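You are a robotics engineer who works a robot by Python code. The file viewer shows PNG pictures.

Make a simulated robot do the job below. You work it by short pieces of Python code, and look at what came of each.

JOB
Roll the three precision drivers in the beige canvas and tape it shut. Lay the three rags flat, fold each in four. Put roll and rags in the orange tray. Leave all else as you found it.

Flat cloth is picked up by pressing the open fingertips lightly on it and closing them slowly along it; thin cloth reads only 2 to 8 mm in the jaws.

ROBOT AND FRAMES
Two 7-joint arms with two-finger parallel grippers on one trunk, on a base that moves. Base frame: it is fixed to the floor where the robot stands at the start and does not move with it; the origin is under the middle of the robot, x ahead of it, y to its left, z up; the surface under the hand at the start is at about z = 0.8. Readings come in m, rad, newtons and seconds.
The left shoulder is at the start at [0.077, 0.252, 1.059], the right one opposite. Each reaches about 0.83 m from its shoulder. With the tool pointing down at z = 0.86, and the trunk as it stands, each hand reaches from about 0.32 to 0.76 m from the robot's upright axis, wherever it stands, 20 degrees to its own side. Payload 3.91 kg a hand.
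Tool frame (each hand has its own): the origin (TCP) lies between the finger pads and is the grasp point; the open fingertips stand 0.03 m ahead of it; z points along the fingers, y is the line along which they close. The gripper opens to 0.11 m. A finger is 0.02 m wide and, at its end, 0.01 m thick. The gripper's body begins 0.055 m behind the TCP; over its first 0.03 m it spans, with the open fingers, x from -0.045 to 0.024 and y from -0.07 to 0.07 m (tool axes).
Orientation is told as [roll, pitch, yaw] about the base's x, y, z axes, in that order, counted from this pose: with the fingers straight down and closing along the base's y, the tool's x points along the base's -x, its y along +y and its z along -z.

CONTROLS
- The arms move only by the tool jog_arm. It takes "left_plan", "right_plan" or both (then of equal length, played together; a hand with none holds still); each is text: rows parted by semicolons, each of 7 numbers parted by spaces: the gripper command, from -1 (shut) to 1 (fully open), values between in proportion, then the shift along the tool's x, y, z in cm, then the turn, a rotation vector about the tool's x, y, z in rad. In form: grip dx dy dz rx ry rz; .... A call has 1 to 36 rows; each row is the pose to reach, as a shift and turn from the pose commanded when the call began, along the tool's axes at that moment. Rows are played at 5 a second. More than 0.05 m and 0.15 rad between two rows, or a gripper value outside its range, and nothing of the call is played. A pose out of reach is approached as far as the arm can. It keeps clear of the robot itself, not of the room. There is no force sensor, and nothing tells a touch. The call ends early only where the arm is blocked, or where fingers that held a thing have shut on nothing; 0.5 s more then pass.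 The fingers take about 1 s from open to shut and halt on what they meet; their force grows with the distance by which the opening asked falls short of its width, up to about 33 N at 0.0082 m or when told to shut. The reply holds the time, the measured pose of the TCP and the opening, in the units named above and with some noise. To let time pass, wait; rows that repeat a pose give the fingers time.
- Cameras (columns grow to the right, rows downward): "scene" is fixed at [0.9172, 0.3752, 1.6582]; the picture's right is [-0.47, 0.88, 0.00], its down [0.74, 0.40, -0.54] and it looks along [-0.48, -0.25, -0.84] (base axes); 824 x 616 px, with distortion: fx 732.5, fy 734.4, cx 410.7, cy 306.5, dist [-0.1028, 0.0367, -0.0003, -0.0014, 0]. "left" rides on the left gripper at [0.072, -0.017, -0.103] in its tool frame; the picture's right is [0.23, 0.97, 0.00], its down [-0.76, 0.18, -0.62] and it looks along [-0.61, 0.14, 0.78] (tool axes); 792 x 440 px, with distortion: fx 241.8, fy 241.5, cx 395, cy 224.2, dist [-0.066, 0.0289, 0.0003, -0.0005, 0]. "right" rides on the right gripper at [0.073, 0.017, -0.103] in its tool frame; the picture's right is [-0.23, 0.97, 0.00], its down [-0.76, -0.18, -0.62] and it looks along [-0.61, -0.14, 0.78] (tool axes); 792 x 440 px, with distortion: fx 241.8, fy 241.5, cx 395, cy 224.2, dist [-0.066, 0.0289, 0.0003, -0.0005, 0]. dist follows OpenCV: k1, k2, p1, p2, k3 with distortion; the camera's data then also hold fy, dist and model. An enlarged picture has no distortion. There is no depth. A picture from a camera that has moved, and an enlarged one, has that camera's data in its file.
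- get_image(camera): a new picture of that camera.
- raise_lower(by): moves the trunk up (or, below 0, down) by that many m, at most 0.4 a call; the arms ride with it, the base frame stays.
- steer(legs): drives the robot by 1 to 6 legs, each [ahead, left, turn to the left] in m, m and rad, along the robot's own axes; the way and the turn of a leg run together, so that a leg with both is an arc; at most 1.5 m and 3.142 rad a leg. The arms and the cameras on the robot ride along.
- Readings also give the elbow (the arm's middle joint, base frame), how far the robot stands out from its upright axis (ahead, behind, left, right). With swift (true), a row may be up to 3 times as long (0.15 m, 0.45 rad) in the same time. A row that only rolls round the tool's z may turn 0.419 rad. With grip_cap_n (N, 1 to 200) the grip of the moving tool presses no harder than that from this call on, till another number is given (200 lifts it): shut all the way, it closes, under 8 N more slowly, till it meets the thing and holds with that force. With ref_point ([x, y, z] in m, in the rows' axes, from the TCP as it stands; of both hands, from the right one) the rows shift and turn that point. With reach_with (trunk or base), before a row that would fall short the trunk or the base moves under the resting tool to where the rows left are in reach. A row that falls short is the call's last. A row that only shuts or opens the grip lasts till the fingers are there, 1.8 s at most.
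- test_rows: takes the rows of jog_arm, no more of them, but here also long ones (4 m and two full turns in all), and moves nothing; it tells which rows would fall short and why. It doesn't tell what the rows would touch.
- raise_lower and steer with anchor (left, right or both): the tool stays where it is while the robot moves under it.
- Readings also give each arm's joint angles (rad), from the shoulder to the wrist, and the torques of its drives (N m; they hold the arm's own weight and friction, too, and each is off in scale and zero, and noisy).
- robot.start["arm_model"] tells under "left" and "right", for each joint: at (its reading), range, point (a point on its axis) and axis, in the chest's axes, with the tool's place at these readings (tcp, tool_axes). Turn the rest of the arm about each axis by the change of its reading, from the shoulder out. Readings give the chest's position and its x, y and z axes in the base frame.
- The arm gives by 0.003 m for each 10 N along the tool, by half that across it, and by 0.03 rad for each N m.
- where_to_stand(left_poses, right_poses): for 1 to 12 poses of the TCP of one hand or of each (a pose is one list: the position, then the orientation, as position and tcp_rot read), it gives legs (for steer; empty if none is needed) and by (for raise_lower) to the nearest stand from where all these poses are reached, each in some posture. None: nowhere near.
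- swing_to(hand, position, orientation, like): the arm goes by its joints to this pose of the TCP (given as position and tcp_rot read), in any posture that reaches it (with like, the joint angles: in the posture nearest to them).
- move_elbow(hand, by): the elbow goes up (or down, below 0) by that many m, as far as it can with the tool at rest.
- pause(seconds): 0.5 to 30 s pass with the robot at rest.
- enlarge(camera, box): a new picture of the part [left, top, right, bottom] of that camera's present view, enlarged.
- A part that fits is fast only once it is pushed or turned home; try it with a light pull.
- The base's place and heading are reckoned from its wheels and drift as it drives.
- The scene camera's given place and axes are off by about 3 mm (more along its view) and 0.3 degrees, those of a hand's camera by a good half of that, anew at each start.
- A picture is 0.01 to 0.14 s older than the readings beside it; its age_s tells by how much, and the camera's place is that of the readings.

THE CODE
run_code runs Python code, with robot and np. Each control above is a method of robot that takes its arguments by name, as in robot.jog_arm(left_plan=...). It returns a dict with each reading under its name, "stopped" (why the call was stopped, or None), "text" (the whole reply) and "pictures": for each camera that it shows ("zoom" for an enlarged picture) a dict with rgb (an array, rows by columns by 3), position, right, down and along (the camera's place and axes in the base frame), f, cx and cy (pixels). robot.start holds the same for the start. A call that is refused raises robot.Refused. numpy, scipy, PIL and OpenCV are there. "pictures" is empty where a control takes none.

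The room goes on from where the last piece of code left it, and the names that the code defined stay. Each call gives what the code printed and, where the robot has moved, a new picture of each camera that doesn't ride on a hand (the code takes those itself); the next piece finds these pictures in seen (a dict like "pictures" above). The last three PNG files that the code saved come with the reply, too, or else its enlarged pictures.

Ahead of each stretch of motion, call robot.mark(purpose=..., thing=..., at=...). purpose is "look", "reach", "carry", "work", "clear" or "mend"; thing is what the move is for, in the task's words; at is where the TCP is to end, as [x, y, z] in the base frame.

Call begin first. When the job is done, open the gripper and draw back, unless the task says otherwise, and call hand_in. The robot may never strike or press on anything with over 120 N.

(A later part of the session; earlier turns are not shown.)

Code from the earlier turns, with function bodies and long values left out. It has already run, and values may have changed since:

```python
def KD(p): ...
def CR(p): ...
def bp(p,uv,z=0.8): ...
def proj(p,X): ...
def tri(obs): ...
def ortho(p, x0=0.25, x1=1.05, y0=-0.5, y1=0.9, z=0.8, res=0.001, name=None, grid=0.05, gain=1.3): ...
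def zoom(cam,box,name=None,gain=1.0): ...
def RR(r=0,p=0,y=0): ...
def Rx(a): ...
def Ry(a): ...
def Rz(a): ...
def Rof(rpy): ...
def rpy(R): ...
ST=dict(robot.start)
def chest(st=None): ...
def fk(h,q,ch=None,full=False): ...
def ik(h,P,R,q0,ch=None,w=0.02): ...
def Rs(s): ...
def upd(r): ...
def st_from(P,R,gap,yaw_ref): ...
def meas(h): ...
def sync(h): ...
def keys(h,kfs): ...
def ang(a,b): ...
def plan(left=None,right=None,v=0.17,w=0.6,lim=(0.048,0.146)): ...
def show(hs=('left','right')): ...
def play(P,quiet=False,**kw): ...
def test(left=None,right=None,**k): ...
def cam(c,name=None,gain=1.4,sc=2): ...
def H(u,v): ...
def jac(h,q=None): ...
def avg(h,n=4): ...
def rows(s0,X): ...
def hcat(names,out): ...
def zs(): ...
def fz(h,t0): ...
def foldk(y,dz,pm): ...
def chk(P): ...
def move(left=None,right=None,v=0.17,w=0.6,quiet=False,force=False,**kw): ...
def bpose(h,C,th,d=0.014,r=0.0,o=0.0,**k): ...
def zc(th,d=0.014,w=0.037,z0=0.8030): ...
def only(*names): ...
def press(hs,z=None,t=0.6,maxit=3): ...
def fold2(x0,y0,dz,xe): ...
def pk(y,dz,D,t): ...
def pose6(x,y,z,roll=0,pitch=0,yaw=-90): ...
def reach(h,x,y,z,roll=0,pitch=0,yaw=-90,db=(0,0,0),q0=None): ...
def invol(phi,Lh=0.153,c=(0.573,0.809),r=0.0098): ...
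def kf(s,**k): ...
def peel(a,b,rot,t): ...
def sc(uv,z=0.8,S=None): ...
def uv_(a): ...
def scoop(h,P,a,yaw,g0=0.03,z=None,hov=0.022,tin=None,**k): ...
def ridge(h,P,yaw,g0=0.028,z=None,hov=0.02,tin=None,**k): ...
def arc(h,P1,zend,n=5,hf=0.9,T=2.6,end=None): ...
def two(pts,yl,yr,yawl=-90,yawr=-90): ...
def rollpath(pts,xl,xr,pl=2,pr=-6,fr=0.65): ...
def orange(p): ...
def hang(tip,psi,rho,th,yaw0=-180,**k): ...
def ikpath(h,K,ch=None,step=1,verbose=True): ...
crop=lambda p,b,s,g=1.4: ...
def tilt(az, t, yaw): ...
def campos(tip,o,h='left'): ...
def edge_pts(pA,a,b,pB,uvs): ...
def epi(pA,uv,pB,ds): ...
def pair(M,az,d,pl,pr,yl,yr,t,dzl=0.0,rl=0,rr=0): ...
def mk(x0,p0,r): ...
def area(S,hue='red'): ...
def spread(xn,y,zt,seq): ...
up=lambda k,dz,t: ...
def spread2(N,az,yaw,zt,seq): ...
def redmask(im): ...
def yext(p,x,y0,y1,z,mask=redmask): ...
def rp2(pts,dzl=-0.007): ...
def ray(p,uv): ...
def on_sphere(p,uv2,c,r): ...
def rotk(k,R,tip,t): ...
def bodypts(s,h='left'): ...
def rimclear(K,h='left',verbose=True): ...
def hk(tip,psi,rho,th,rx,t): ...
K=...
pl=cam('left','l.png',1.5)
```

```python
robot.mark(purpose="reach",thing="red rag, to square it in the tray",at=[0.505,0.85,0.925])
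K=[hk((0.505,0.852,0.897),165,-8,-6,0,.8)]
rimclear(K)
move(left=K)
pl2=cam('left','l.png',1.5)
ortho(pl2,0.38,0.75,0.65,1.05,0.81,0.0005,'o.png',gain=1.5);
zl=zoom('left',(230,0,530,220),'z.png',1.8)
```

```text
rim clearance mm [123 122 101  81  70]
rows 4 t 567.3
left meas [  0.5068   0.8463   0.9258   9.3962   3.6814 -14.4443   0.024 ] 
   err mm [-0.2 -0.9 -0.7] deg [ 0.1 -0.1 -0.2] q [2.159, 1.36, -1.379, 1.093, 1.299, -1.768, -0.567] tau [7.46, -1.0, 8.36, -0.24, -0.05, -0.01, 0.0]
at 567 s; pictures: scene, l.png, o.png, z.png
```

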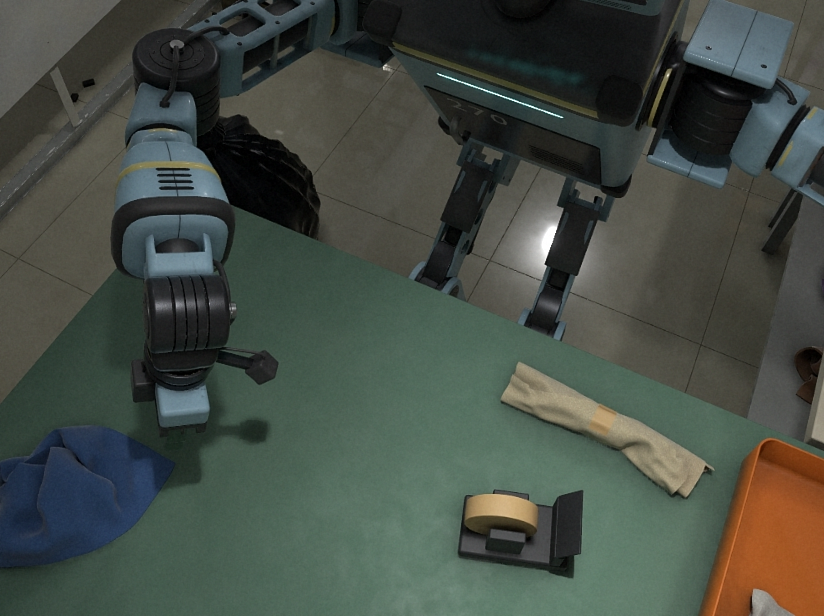

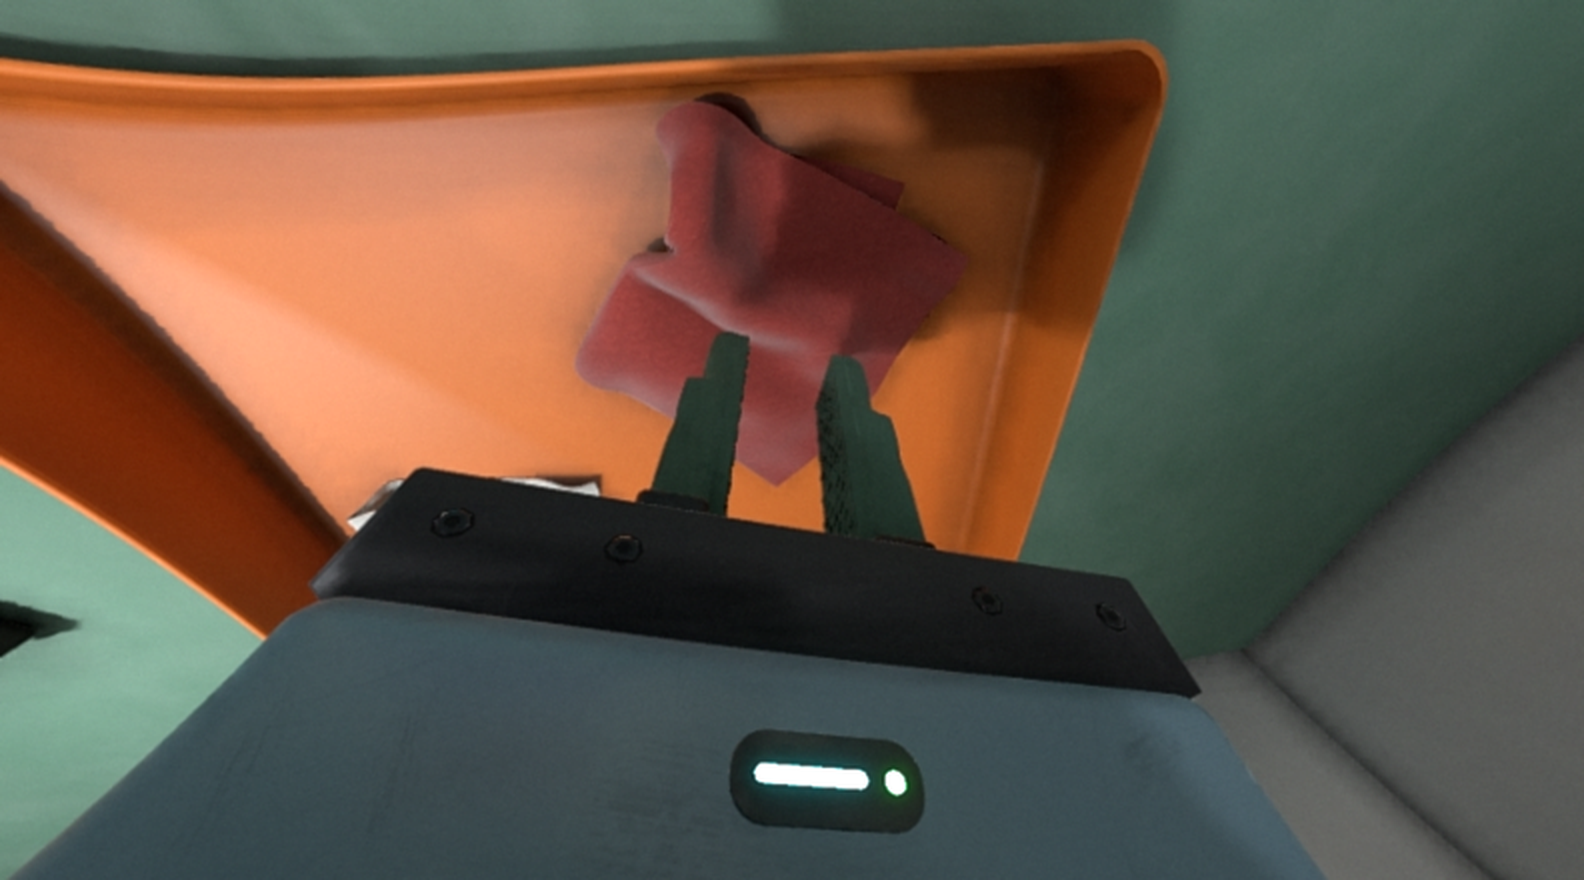

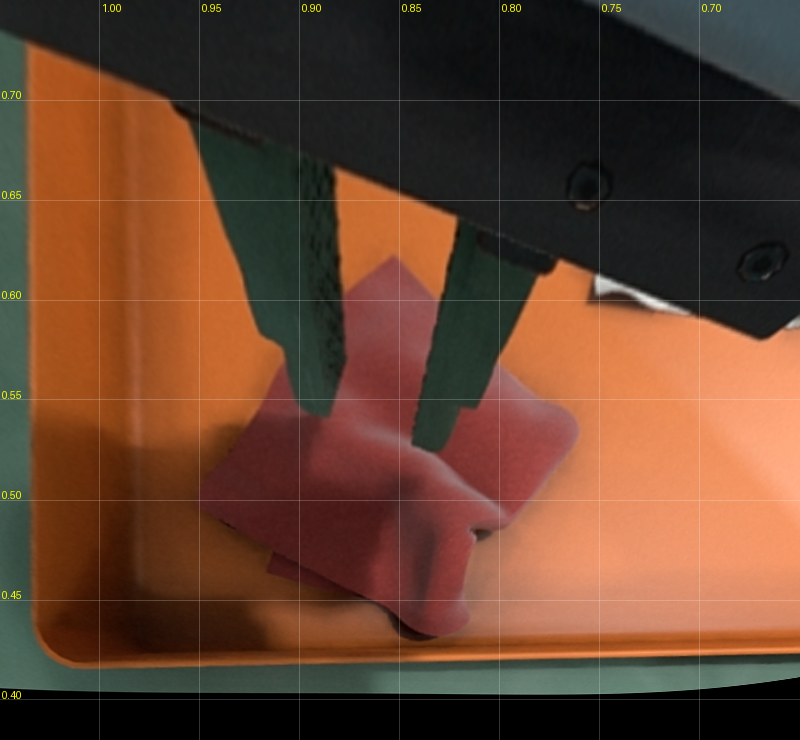

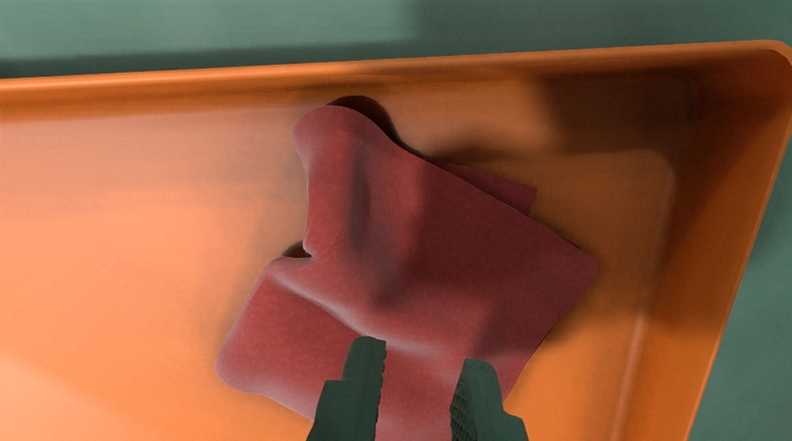

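```python
for n,a,b in (('diag',(742,332),(778,486)),('closed',(480,172),(579,365)),):
    print(n,tri([(pl,H(*a)),(pl2,H(*b))]))
print(epi(pl2,H(640,268),pl,np.array([0.19,0.2,0.21,0.22,0.23]))*[1,1,1,2,2])
KA=[dict(tip=[0.50,0.825,0.875],roll=0,pitch=0,yaw=-95,g=0.066,t=1.8),dict(tip=[0.497,0.816,0.822],yaw=-123.5,g=0.068,t=0.9)]
KB=[dict(tip=[0.497,0.816,0.808]),dict(tip=[0.522,0.818,0.808],yaw=-115,g=0.092,t=1),dict(tip=[0.559,0.847,0.808],yaw=-90,g=0.096,t=1.2)]
rimclear(KA+KB);print(chk(plan(KA+KB,None)))
ikpath('left',KA+KB,step=4)
```

```text
diag (array([0.6336, 0.856 , 0.7967]), [0.0003, 0.0003])
closed (array([0.5402, 0.7573, 0.7948]), [0.0009, 0.0009])
[[  0.4824   0.8054   0.8496 519.3808 -37.308 ]
 [  0.4846   0.8041   0.84   524.2346 -24.258 ]
 [  0.4869   0.8027   0.8303 528.4469 -12.8752]
 [  0.4891   0.8014   0.8207 532.1409  -2.8495]
 [  0.4914   0.8      0.811  535.4096   6.0549]]
rim clearance mm [70 69 66 63 60 56 53 49 45 41 38 35 31 27 23 22 19 16 16 17 18 21 24 28 33 39 45 52 58 61]
every row is in reach
0 [  0.51   0.85   0.93   9.25   3.78 -14.27] [ 2.15  1.35 -1.38  1.08  1.3  -1.76 -0.57] 0.0 0.0
4 [  0.51   0.84   0.92   5.68   2.33 -36.4 ] [ 2.14  1.37 -1.38  1.08  1.37 -1.75 -0.96] 0.0 0.0
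8 [  0.5    0.83   0.92   1.81   0.74 -66.54] [ 2.13  1.39 -1.38  1.09  1.45 -1.73 -1.47] 0.0 0.0
12 [  0.5    0.82   0.9    0.     0.   -95.  ] [ 2.1   1.42 -1.39  1.13  1.51 -1.69 -1.95] 0.0 0.0
16 [   0.5     0.82    0.86    0.      0.   -121.51] [ 2.02  1.45 -1.44  1.2   1.55 -1.58 -2.37] 0.0 0.0
20 [   0.5     0.82    0.84    0.      0.   -121.65] [ 1.97  1.42 -1.46  1.17  1.57 -1.51 -2.38] 0.0 0.0
24 [   0.53    0.82    0.84    0.      0.   -111.65] [ 1.99  1.33 -1.46  1.03  1.56 -1.52 -2.25] 0.0 0.0
28 [  0.56   0.84   0.84   0.     0.   -92.29] [ 2.02  1.16 -1.46  0.69  1.54 -1.53 -2.08] 0.0 0.0
at 567 s; pictures: scene
```

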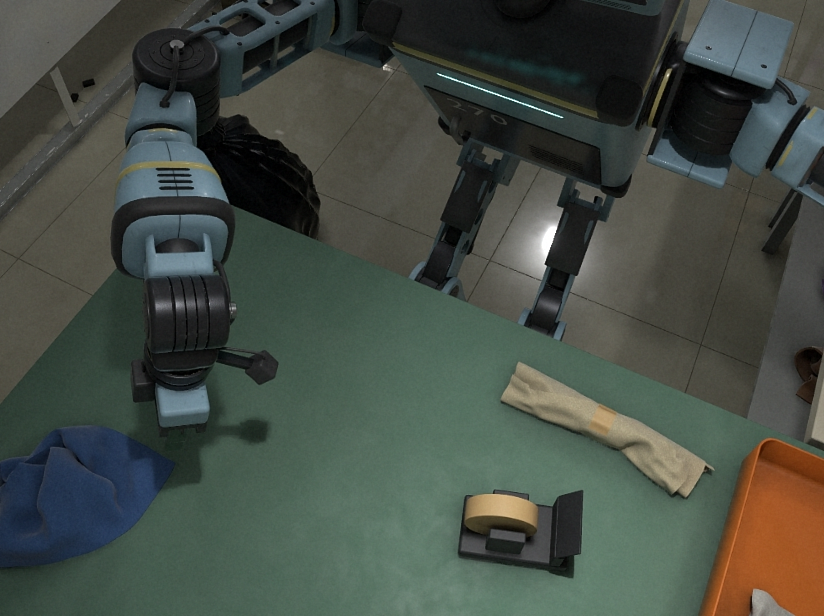

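```python
KA=[dict(tip=[0.502,0.83,0.885],roll=0,pitch=0,yaw=-85,g=0.064,t=1.8),dict(tip=[0.497,0.817,0.84],yaw=-123.5,g=0.068,t=1.1)]
robot.mark(purpose="reach",thing="red rag, to smooth and square it in the tray",at=[0.497,0.817,0.838])
move(left=KA)
pl3=cam('left','l.png',1.5)
ortho(pl3,0.38,0.75,0.65,1.05,0.81,0.0005,'o.png',gain=1.5);
zl=zoom('left',(230,0,560,260),'z.png',1.8)
print(ST['left_joint torques'])
```

```text
rows 16 t 570.8
left meas [   0.497     0.8168    0.8689   -0.1442    0.3014 -123.4732    0.067 ] 
   err mm [ 0.  -0.2 -1.1] deg [-0.1  0.3  0. ] q [1.986, 1.443, -1.368, 1.194, 1.536, -1.613, -2.409] tau [6.66, 3.7, 9.16, -0.34, 0.11, 0.12, 0.05]
[6.66, 3.7, 9.16, -0.34, 0.11, 0.12, 0.05]
at 571 s; pictures: scene, l.png, o.png, z.png
```

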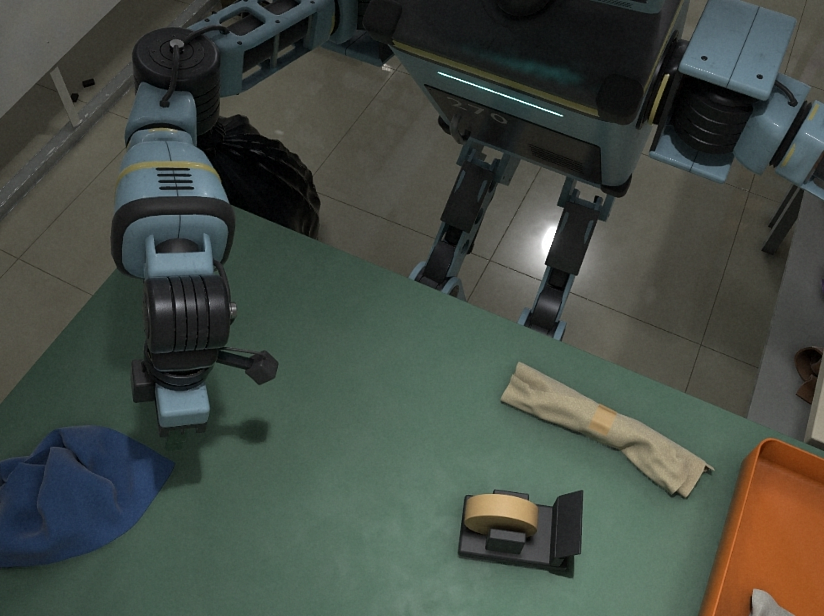

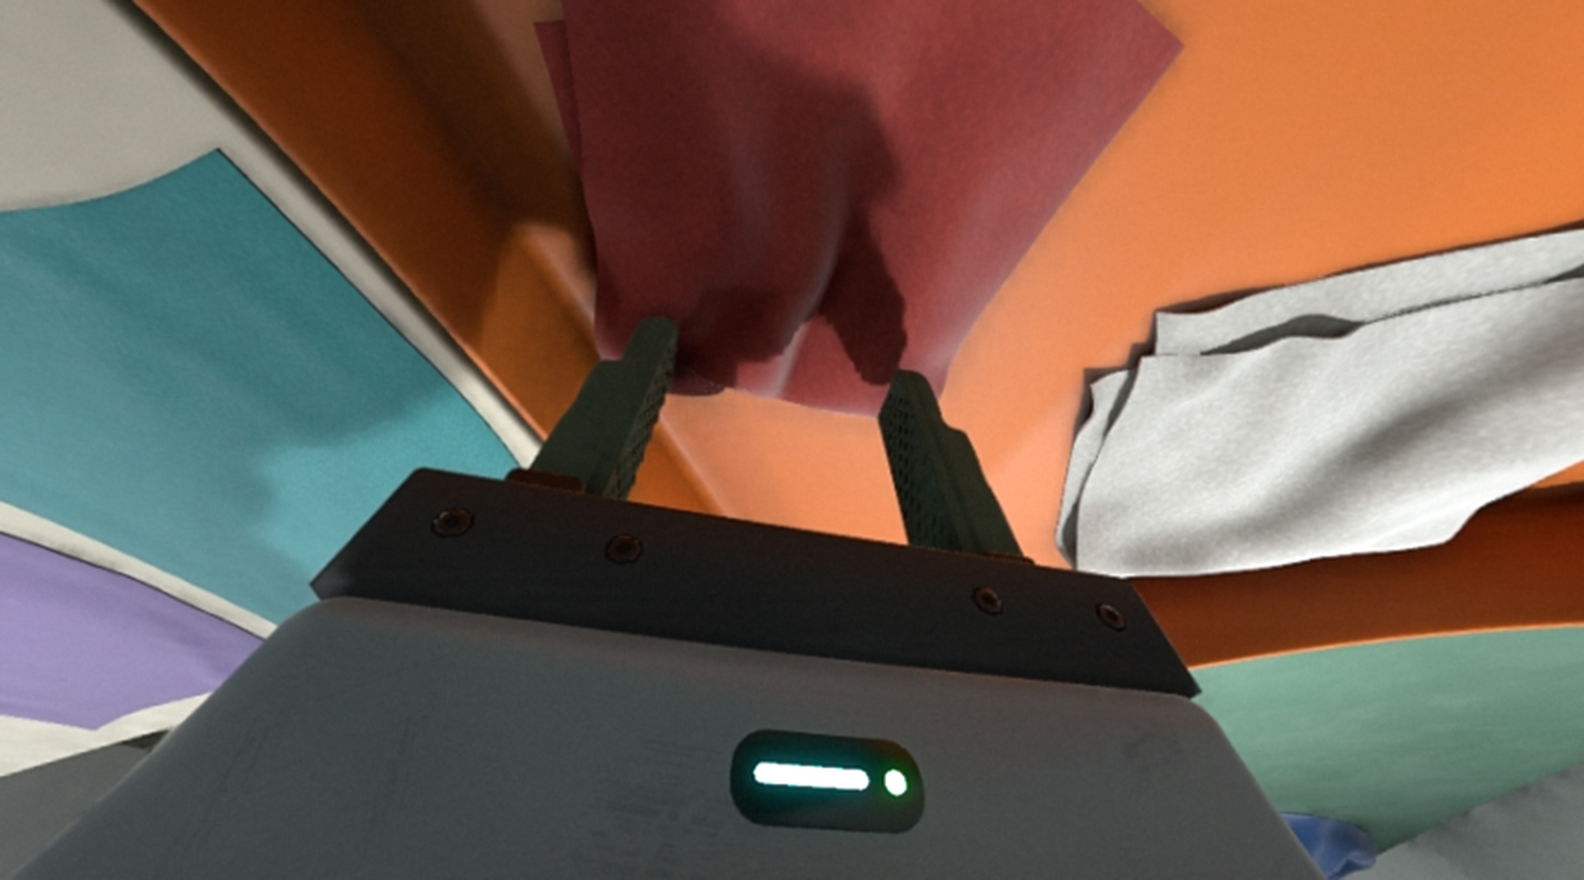

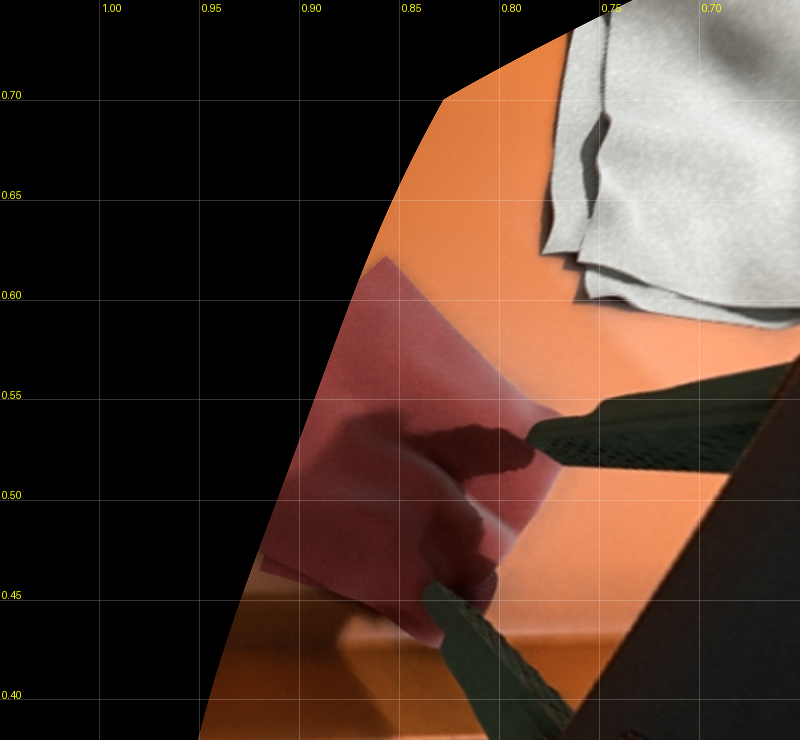

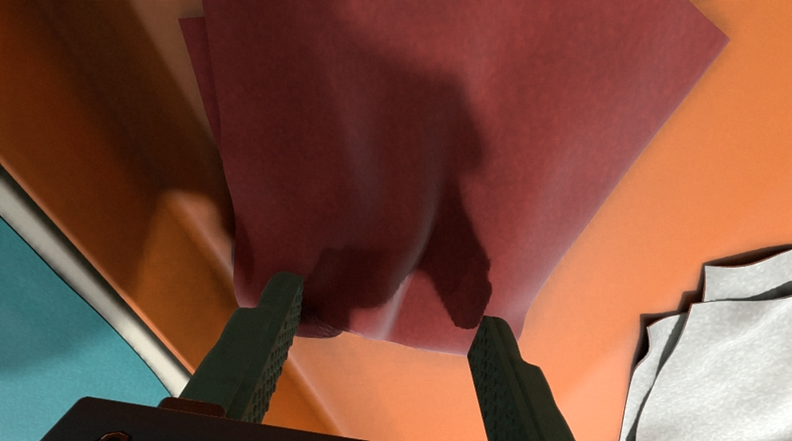

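```python
print('diag',tri([(pl3,H(1184,46)),(pl2,H(778,486))]))
print('c1',tri([(pl3,H(535,23)),(pl2,H(904,184))]))
print('white',tri([(pl3,H(1158,312)),(pl,H(588,359))]))
t0=np.array(ST['left_joint torques'])
robot.mark(purpose="work",thing="red rag, smooth the kink and square it",at=[0.555,0.845,0.838])
move(left=[dict(tip=[0.497,0.817,0.82],t=.4),dict(tip=[0.497,0.817,0.812],t=.4)])
print(fz('left',t0))
pl4=cam('left','l.png',1.5)
zl=zoom('left',(230,0,560,260),'z.png',1.8)
```

```text
diag (array([0.627 , 0.8553, 0.8036]), [0.0008, 0.0008])
c1 (array([0.4646, 0.9196, 0.8064]), [0.0012, 0.0012])
white (array([0.6319, 0.7716, 0.7998]), [0.0014, 0.0014])
rows 4 t 572.0
left meas [   0.497     0.8164    0.8411   -0.1765    0.2531 -123.3012    0.067 ] 
   err mm [ 0.  -0.6 -0.9] deg [-0.2  0.3  0.2] q [1.923, 1.442, -1.388, 1.192, 1.559, -1.536, -2.407] tau [6.73, 3.91, 9.09, -0.7, -0.01, -0.02, 0.04]
-0.018075107530710906
at 572 s; pictures: scene, l.png, z.png
```

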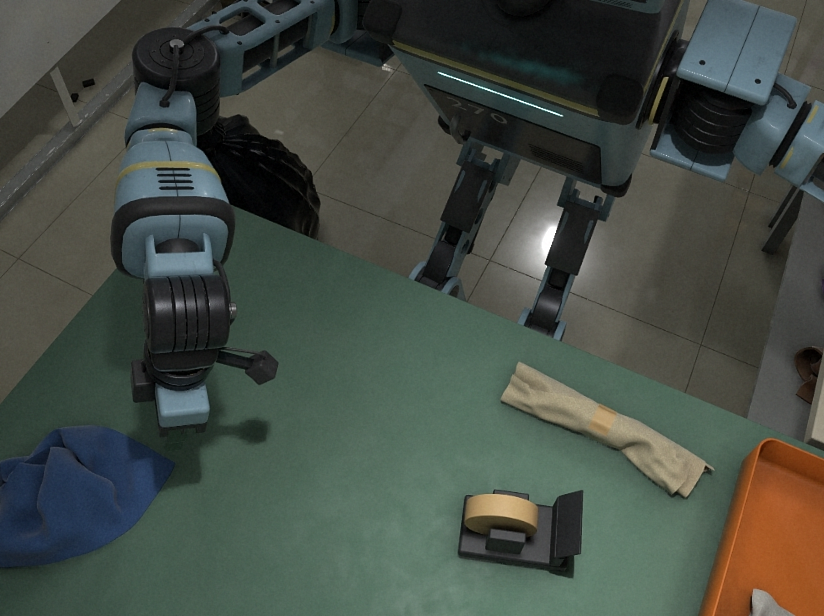

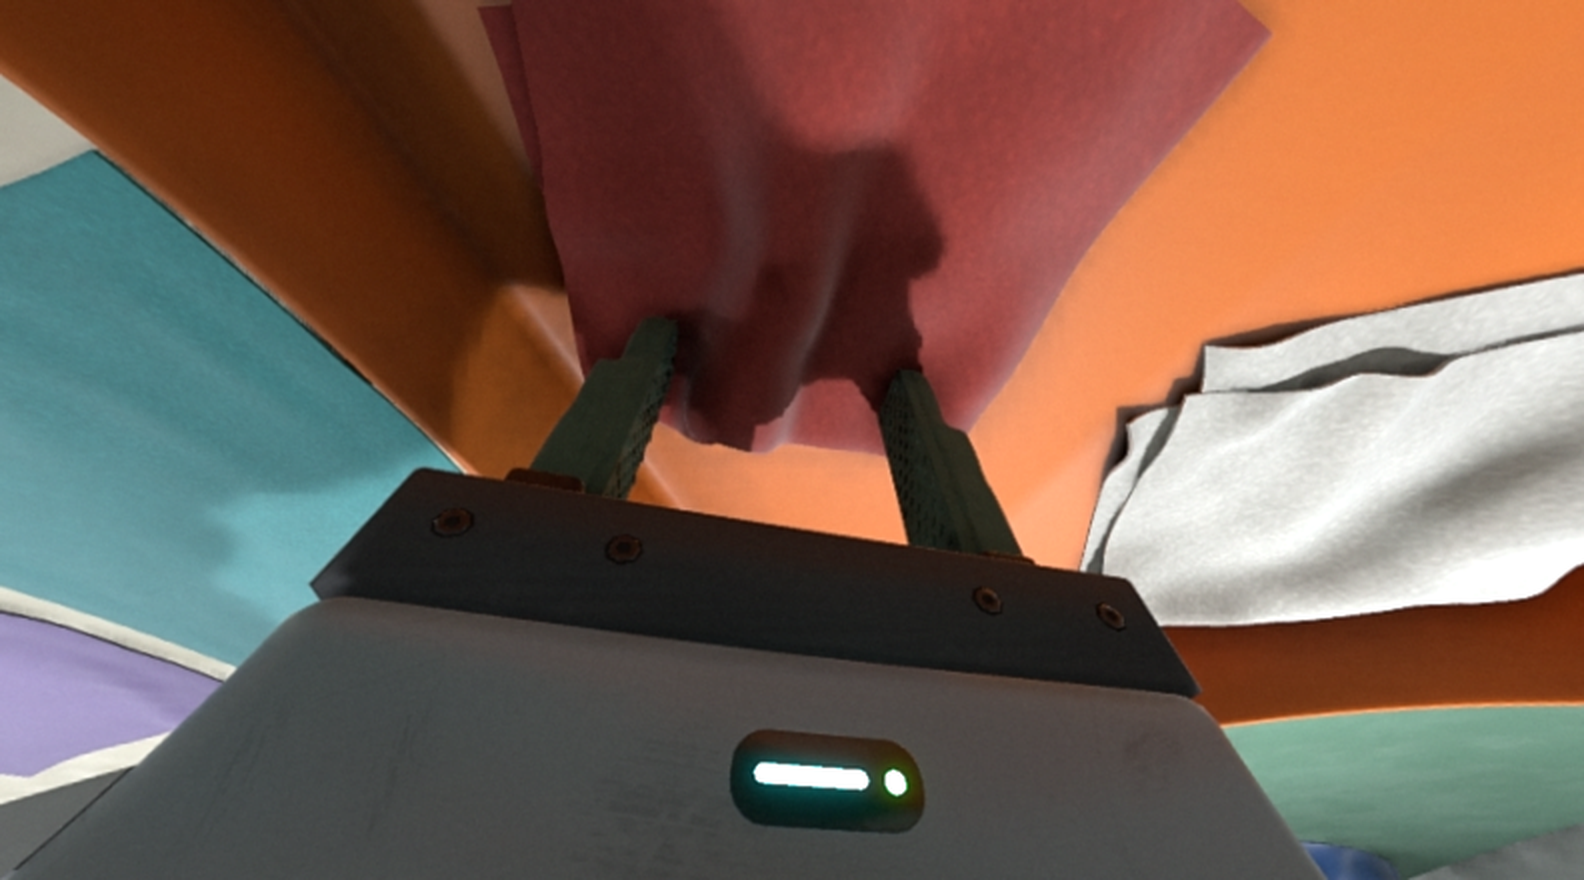

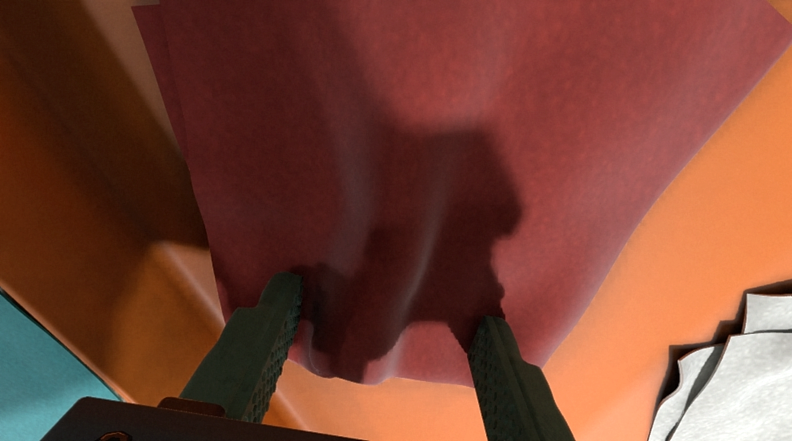

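```python
t0=np.array(ST['left_joint torques'])
move(left=[dict(tip=[0.497,0.817,0.8065],t=.4)])
f=fz('left',t0);print(f)
if f<1.0:
    move(left=[dict(tip=[0.497,0.817,0.804],t=.2)]);print(fz('left',t0))
pl4=cam('left','l.png',1.5)
```

```text
rows 2 t 572.6
left meas [   0.4977    0.8161    0.8374   -0.2394    0.1573 -123.3008    0.067 ] 
   err mm [ 0.7 -0.9  0.9] deg [-0.2  0.2  0.2] q [1.915, 1.44, -1.389, 1.19, 1.564, -1.524, -2.407] tau [5.62, 4.88, 7.82, -0.59, 0.02, 0.06, 0.05]
3.5351886383108497
at 573 s; pictures: scene, l.png
```

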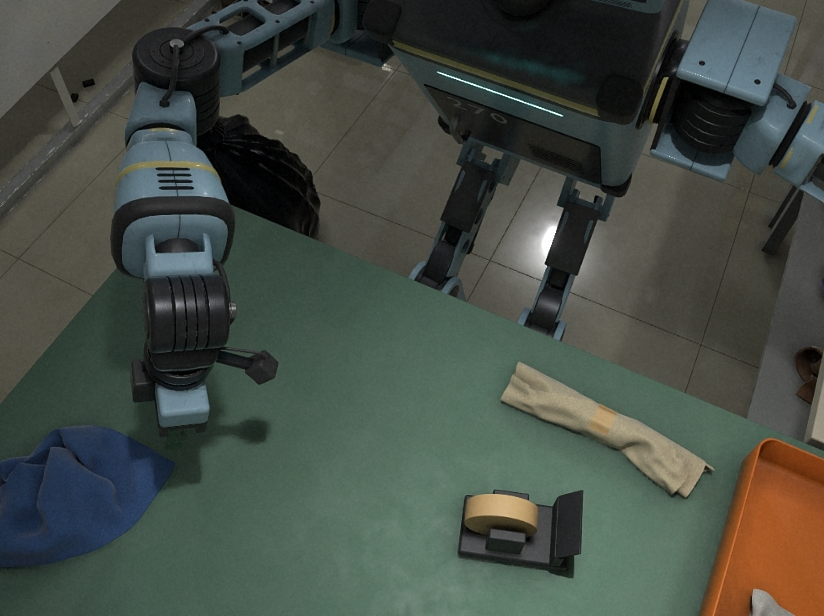

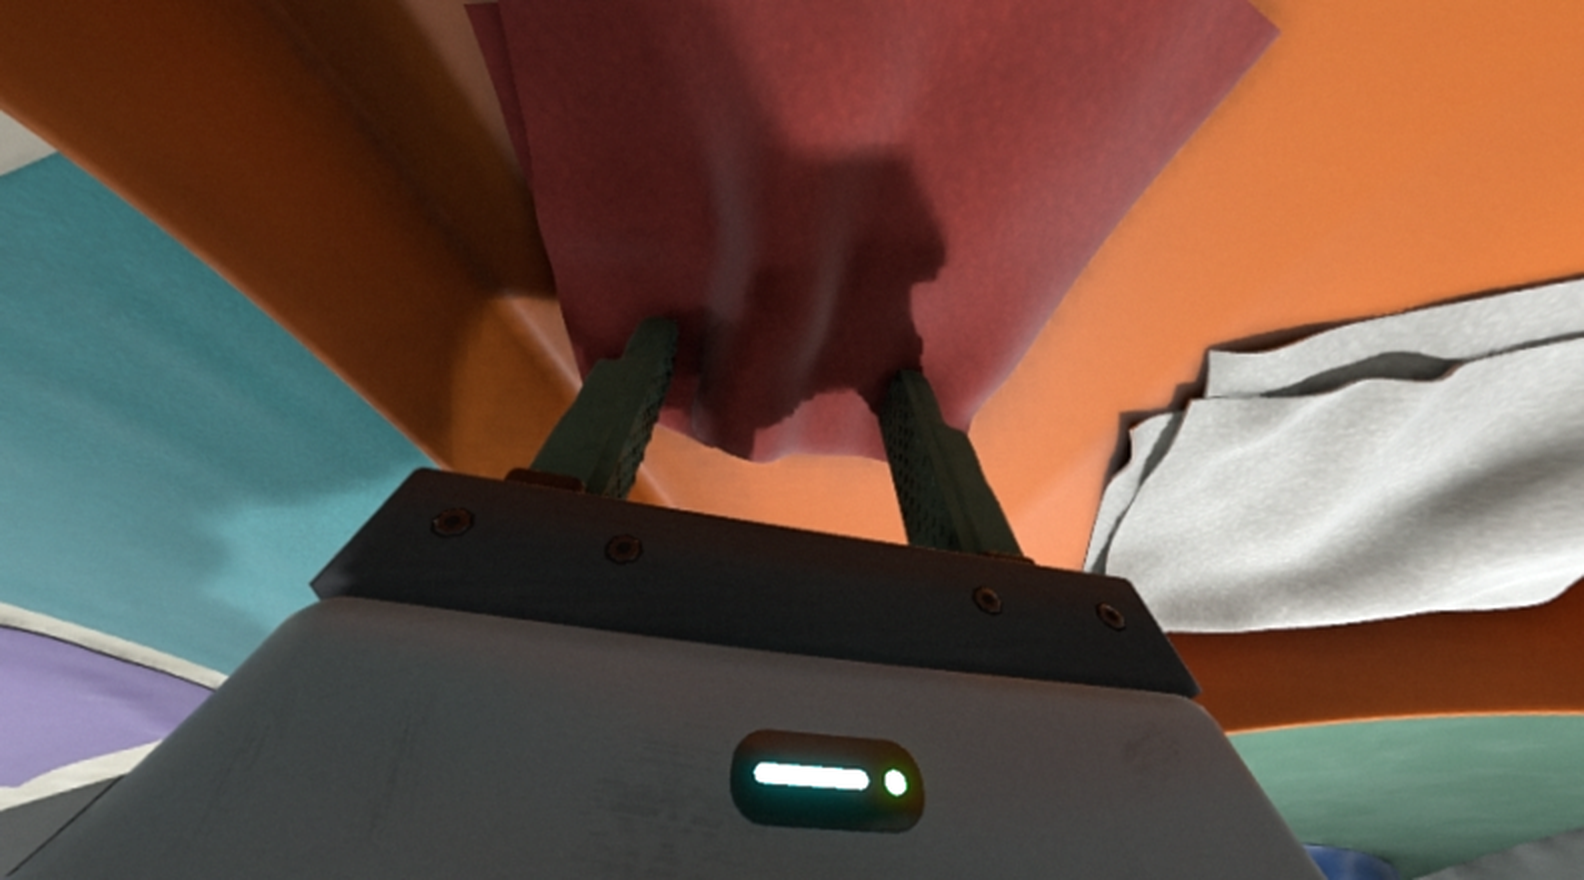

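```python
KB=[dict(tip=[0.52,0.815,0.8072],yaw=-116,g=0.090,t=1.2),dict(tip=[0.553,0.842,0.8072],yaw=-90,g=0.094,t=1.4)]
move(left=KB)
print(fz('left',t0))
pl4=cam('left','l.png',1.5)
ortho(pl4,0.38,0.75,0.65,1.05,0.808,0.0005,'o.png',gain=1.5);
```

```text
rows 13 t 575.9
left meas [  0.5529   0.8413   0.8368  -0.1145  -0.0575 -89.897    0.0936] 
   err mm [-0.1 -0.7 -0.4] deg [-0.1 -0.1  0.1] q [2.03, 1.189, -1.466, 0.747, 1.545, -1.539, -2.014] tau [8.94, 2.9, 6.42, -0.37, 0.08, 0.11, 0.02]
-1.5466108368338976
at 576 s; pictures: scene, l.png, o.png
```

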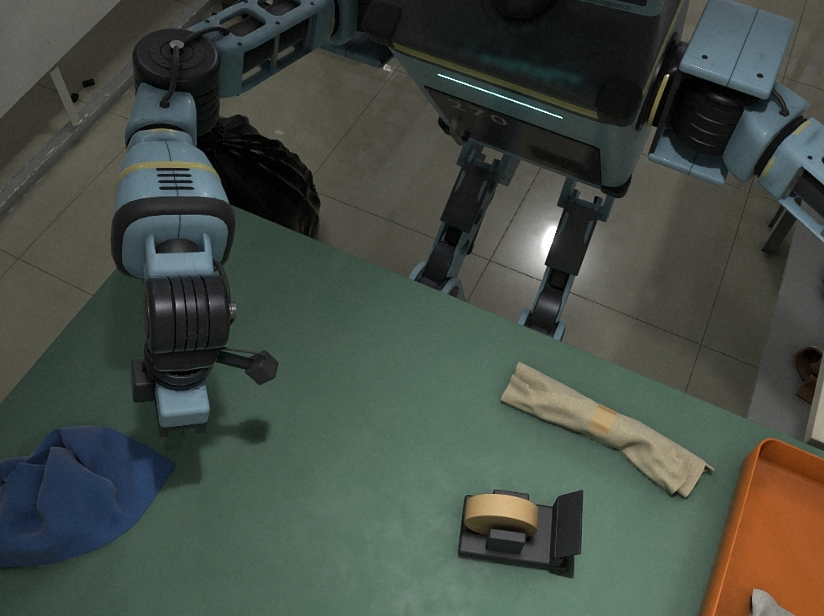

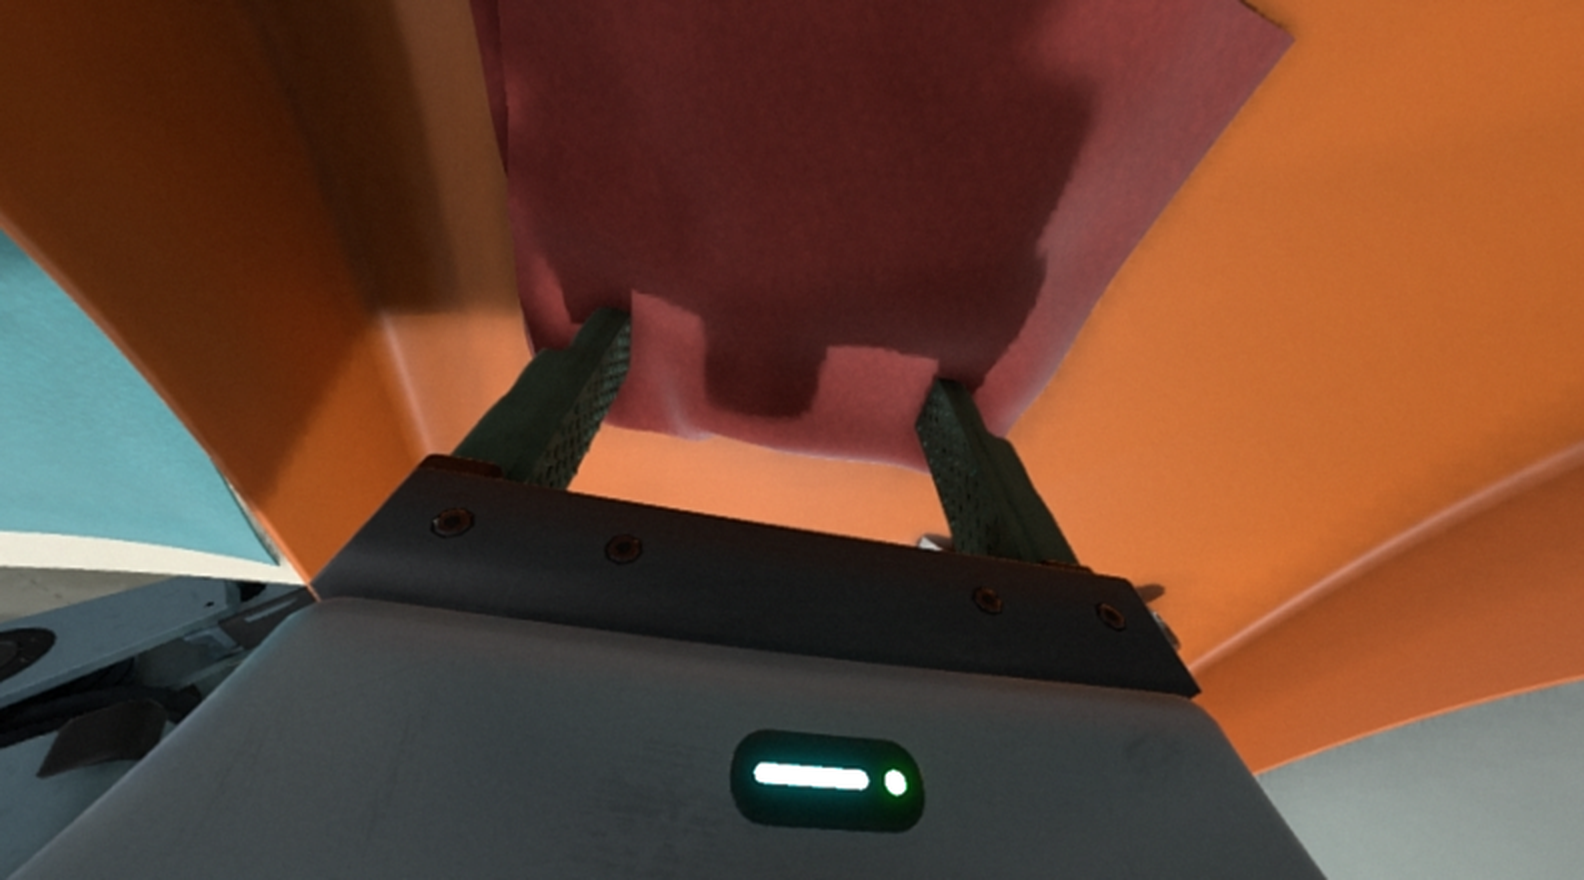

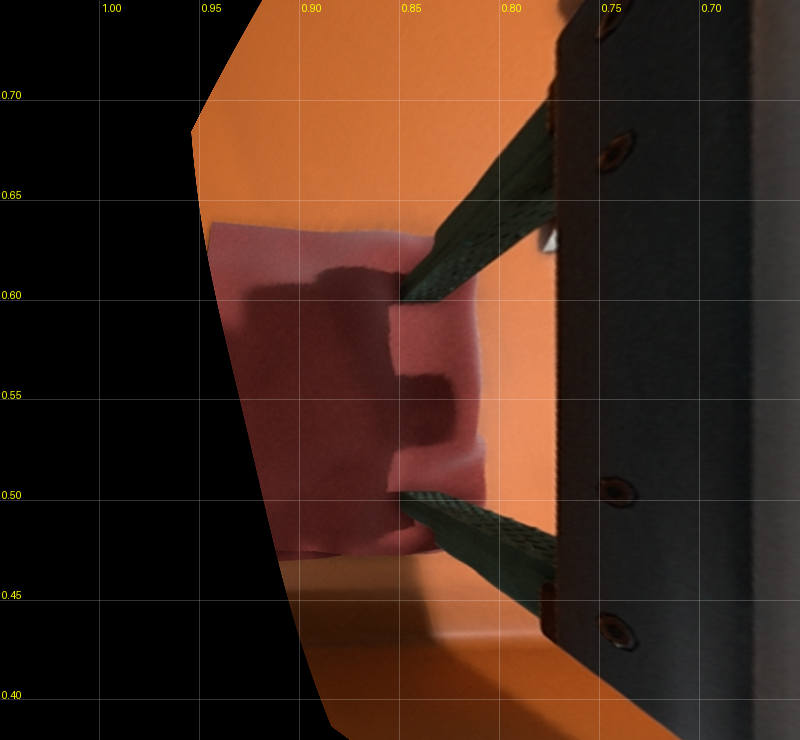

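```python
K=[dict(tip=[0.546,0.870,0.8072],t=.8),dict(tip=[0.546,0.871,0.83],t=.4),dict(tip=[0.535,0.89,0.885],roll=0,pitch=-6,yaw=-75,g=0.06,t=.8)]
print(chk(plan(K,None)))
move(left=K)
pl4=cam('left','l.png',1.7)
ortho(pl4,0.38,0.75,0.65,1.05,0.806,0.0005,'o.png',gain=1.9);
```

```text
every row is in reach
rows 10 t 578.4
left meas [  0.5322   0.8893   0.9144  -0.0583  -6.0041 -75.0306   0.0598] 
   err mm [ 0.3 -0.7 -0.4] deg [-0.1 -0.  -0. ] q [2.201, 1.201, -1.391, 0.576, 1.449, -1.628, -1.941] tau [8.13, -2.67, 5.26, 0.25, 0.14, 0.06, -0.02]
at 578 s; pictures: scene, l.png, o.png
```

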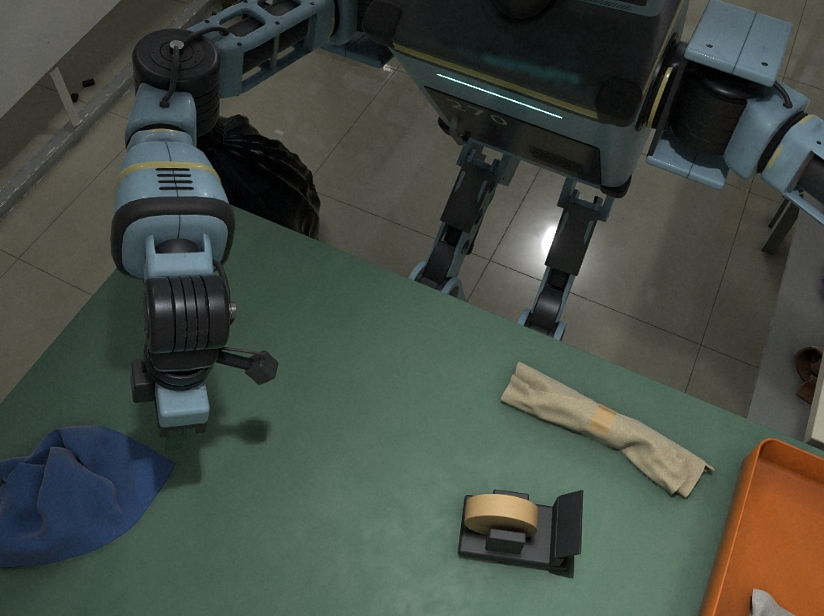

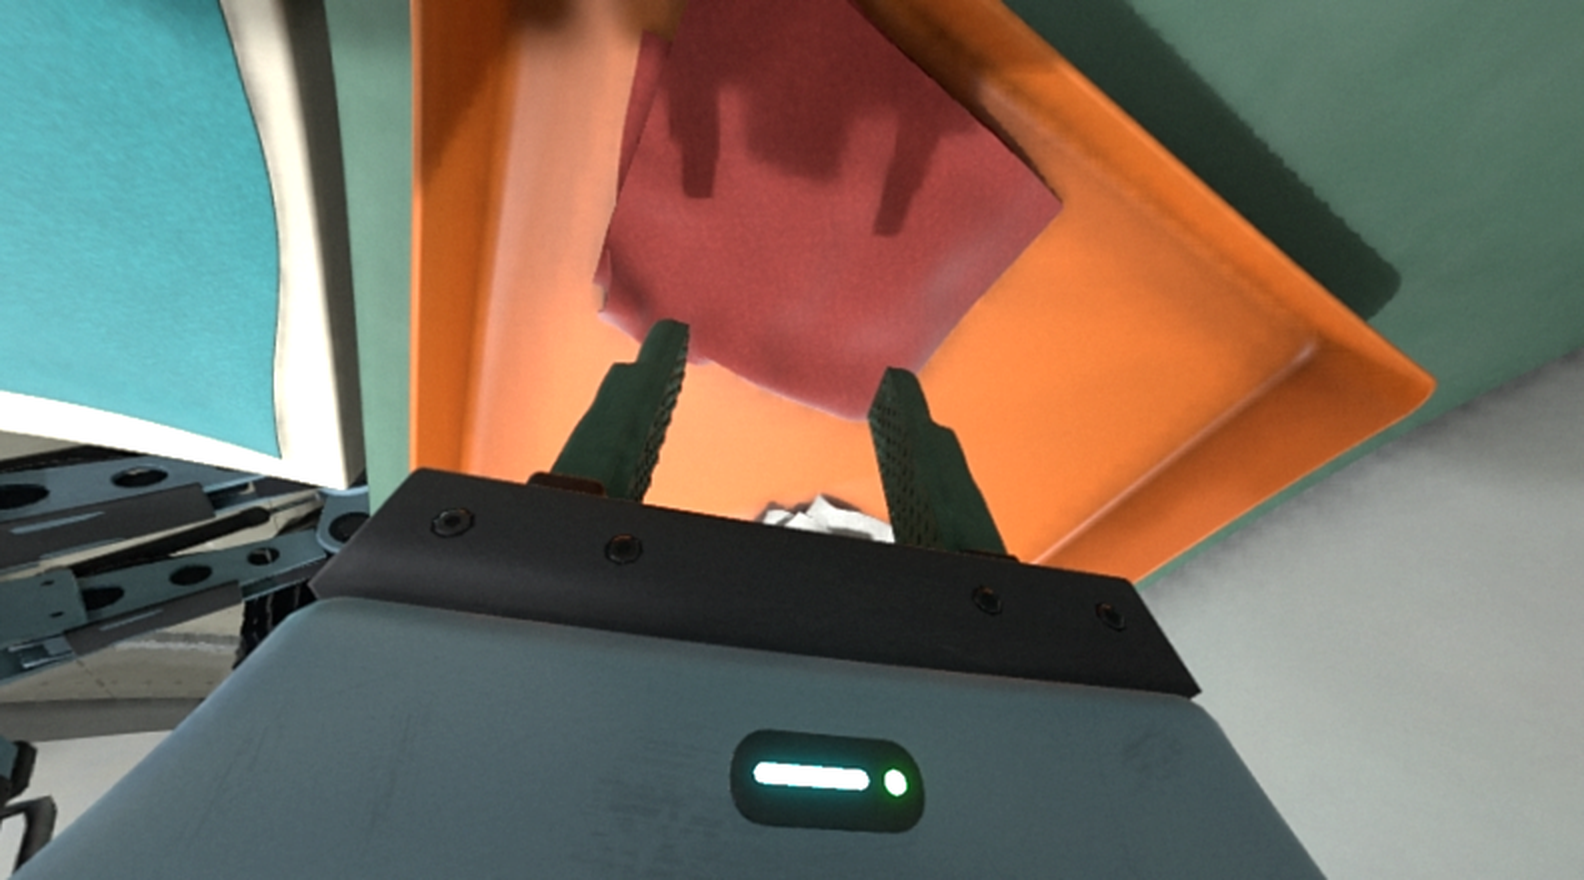

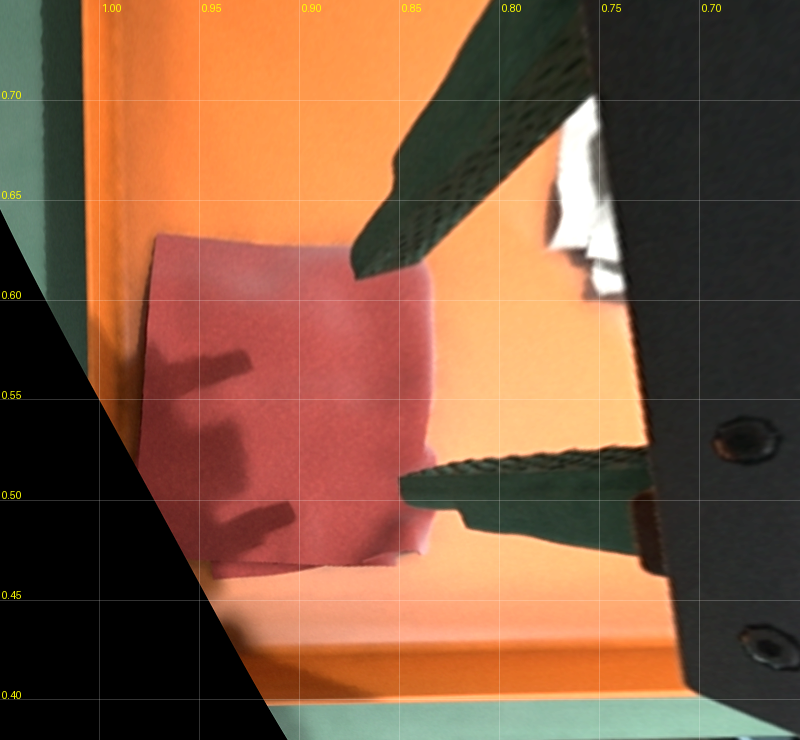

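```python
zs=zoom('scene',(0,400,200,600),'zs.png',2.2)
zr=zoom('right',(320,110,520,270),'zr.png',1.8)
pr=cam('right')
S=robot.get_image(camera="scene")["pictures"]["scene"]
ortho(S,0.70,1.02,-0.30,0.03,0.805,0.0004,'o.png',gain=2.2);
print(bp(pr,H(803,252),0.80), bp(S,(174,464),0.80), tri([(pr,H(803,252)),(S,(174,464))]))
```

```text
[ 0.7748 -0.0393  0.8   ] [ 0.7732 -0.0342  0.8   ] (array([ 0.7733, -0.0354,  0.8026]), [0.0022, 0.0022])
at 578 s; pictures: zs.png, zr.png, o.png
```

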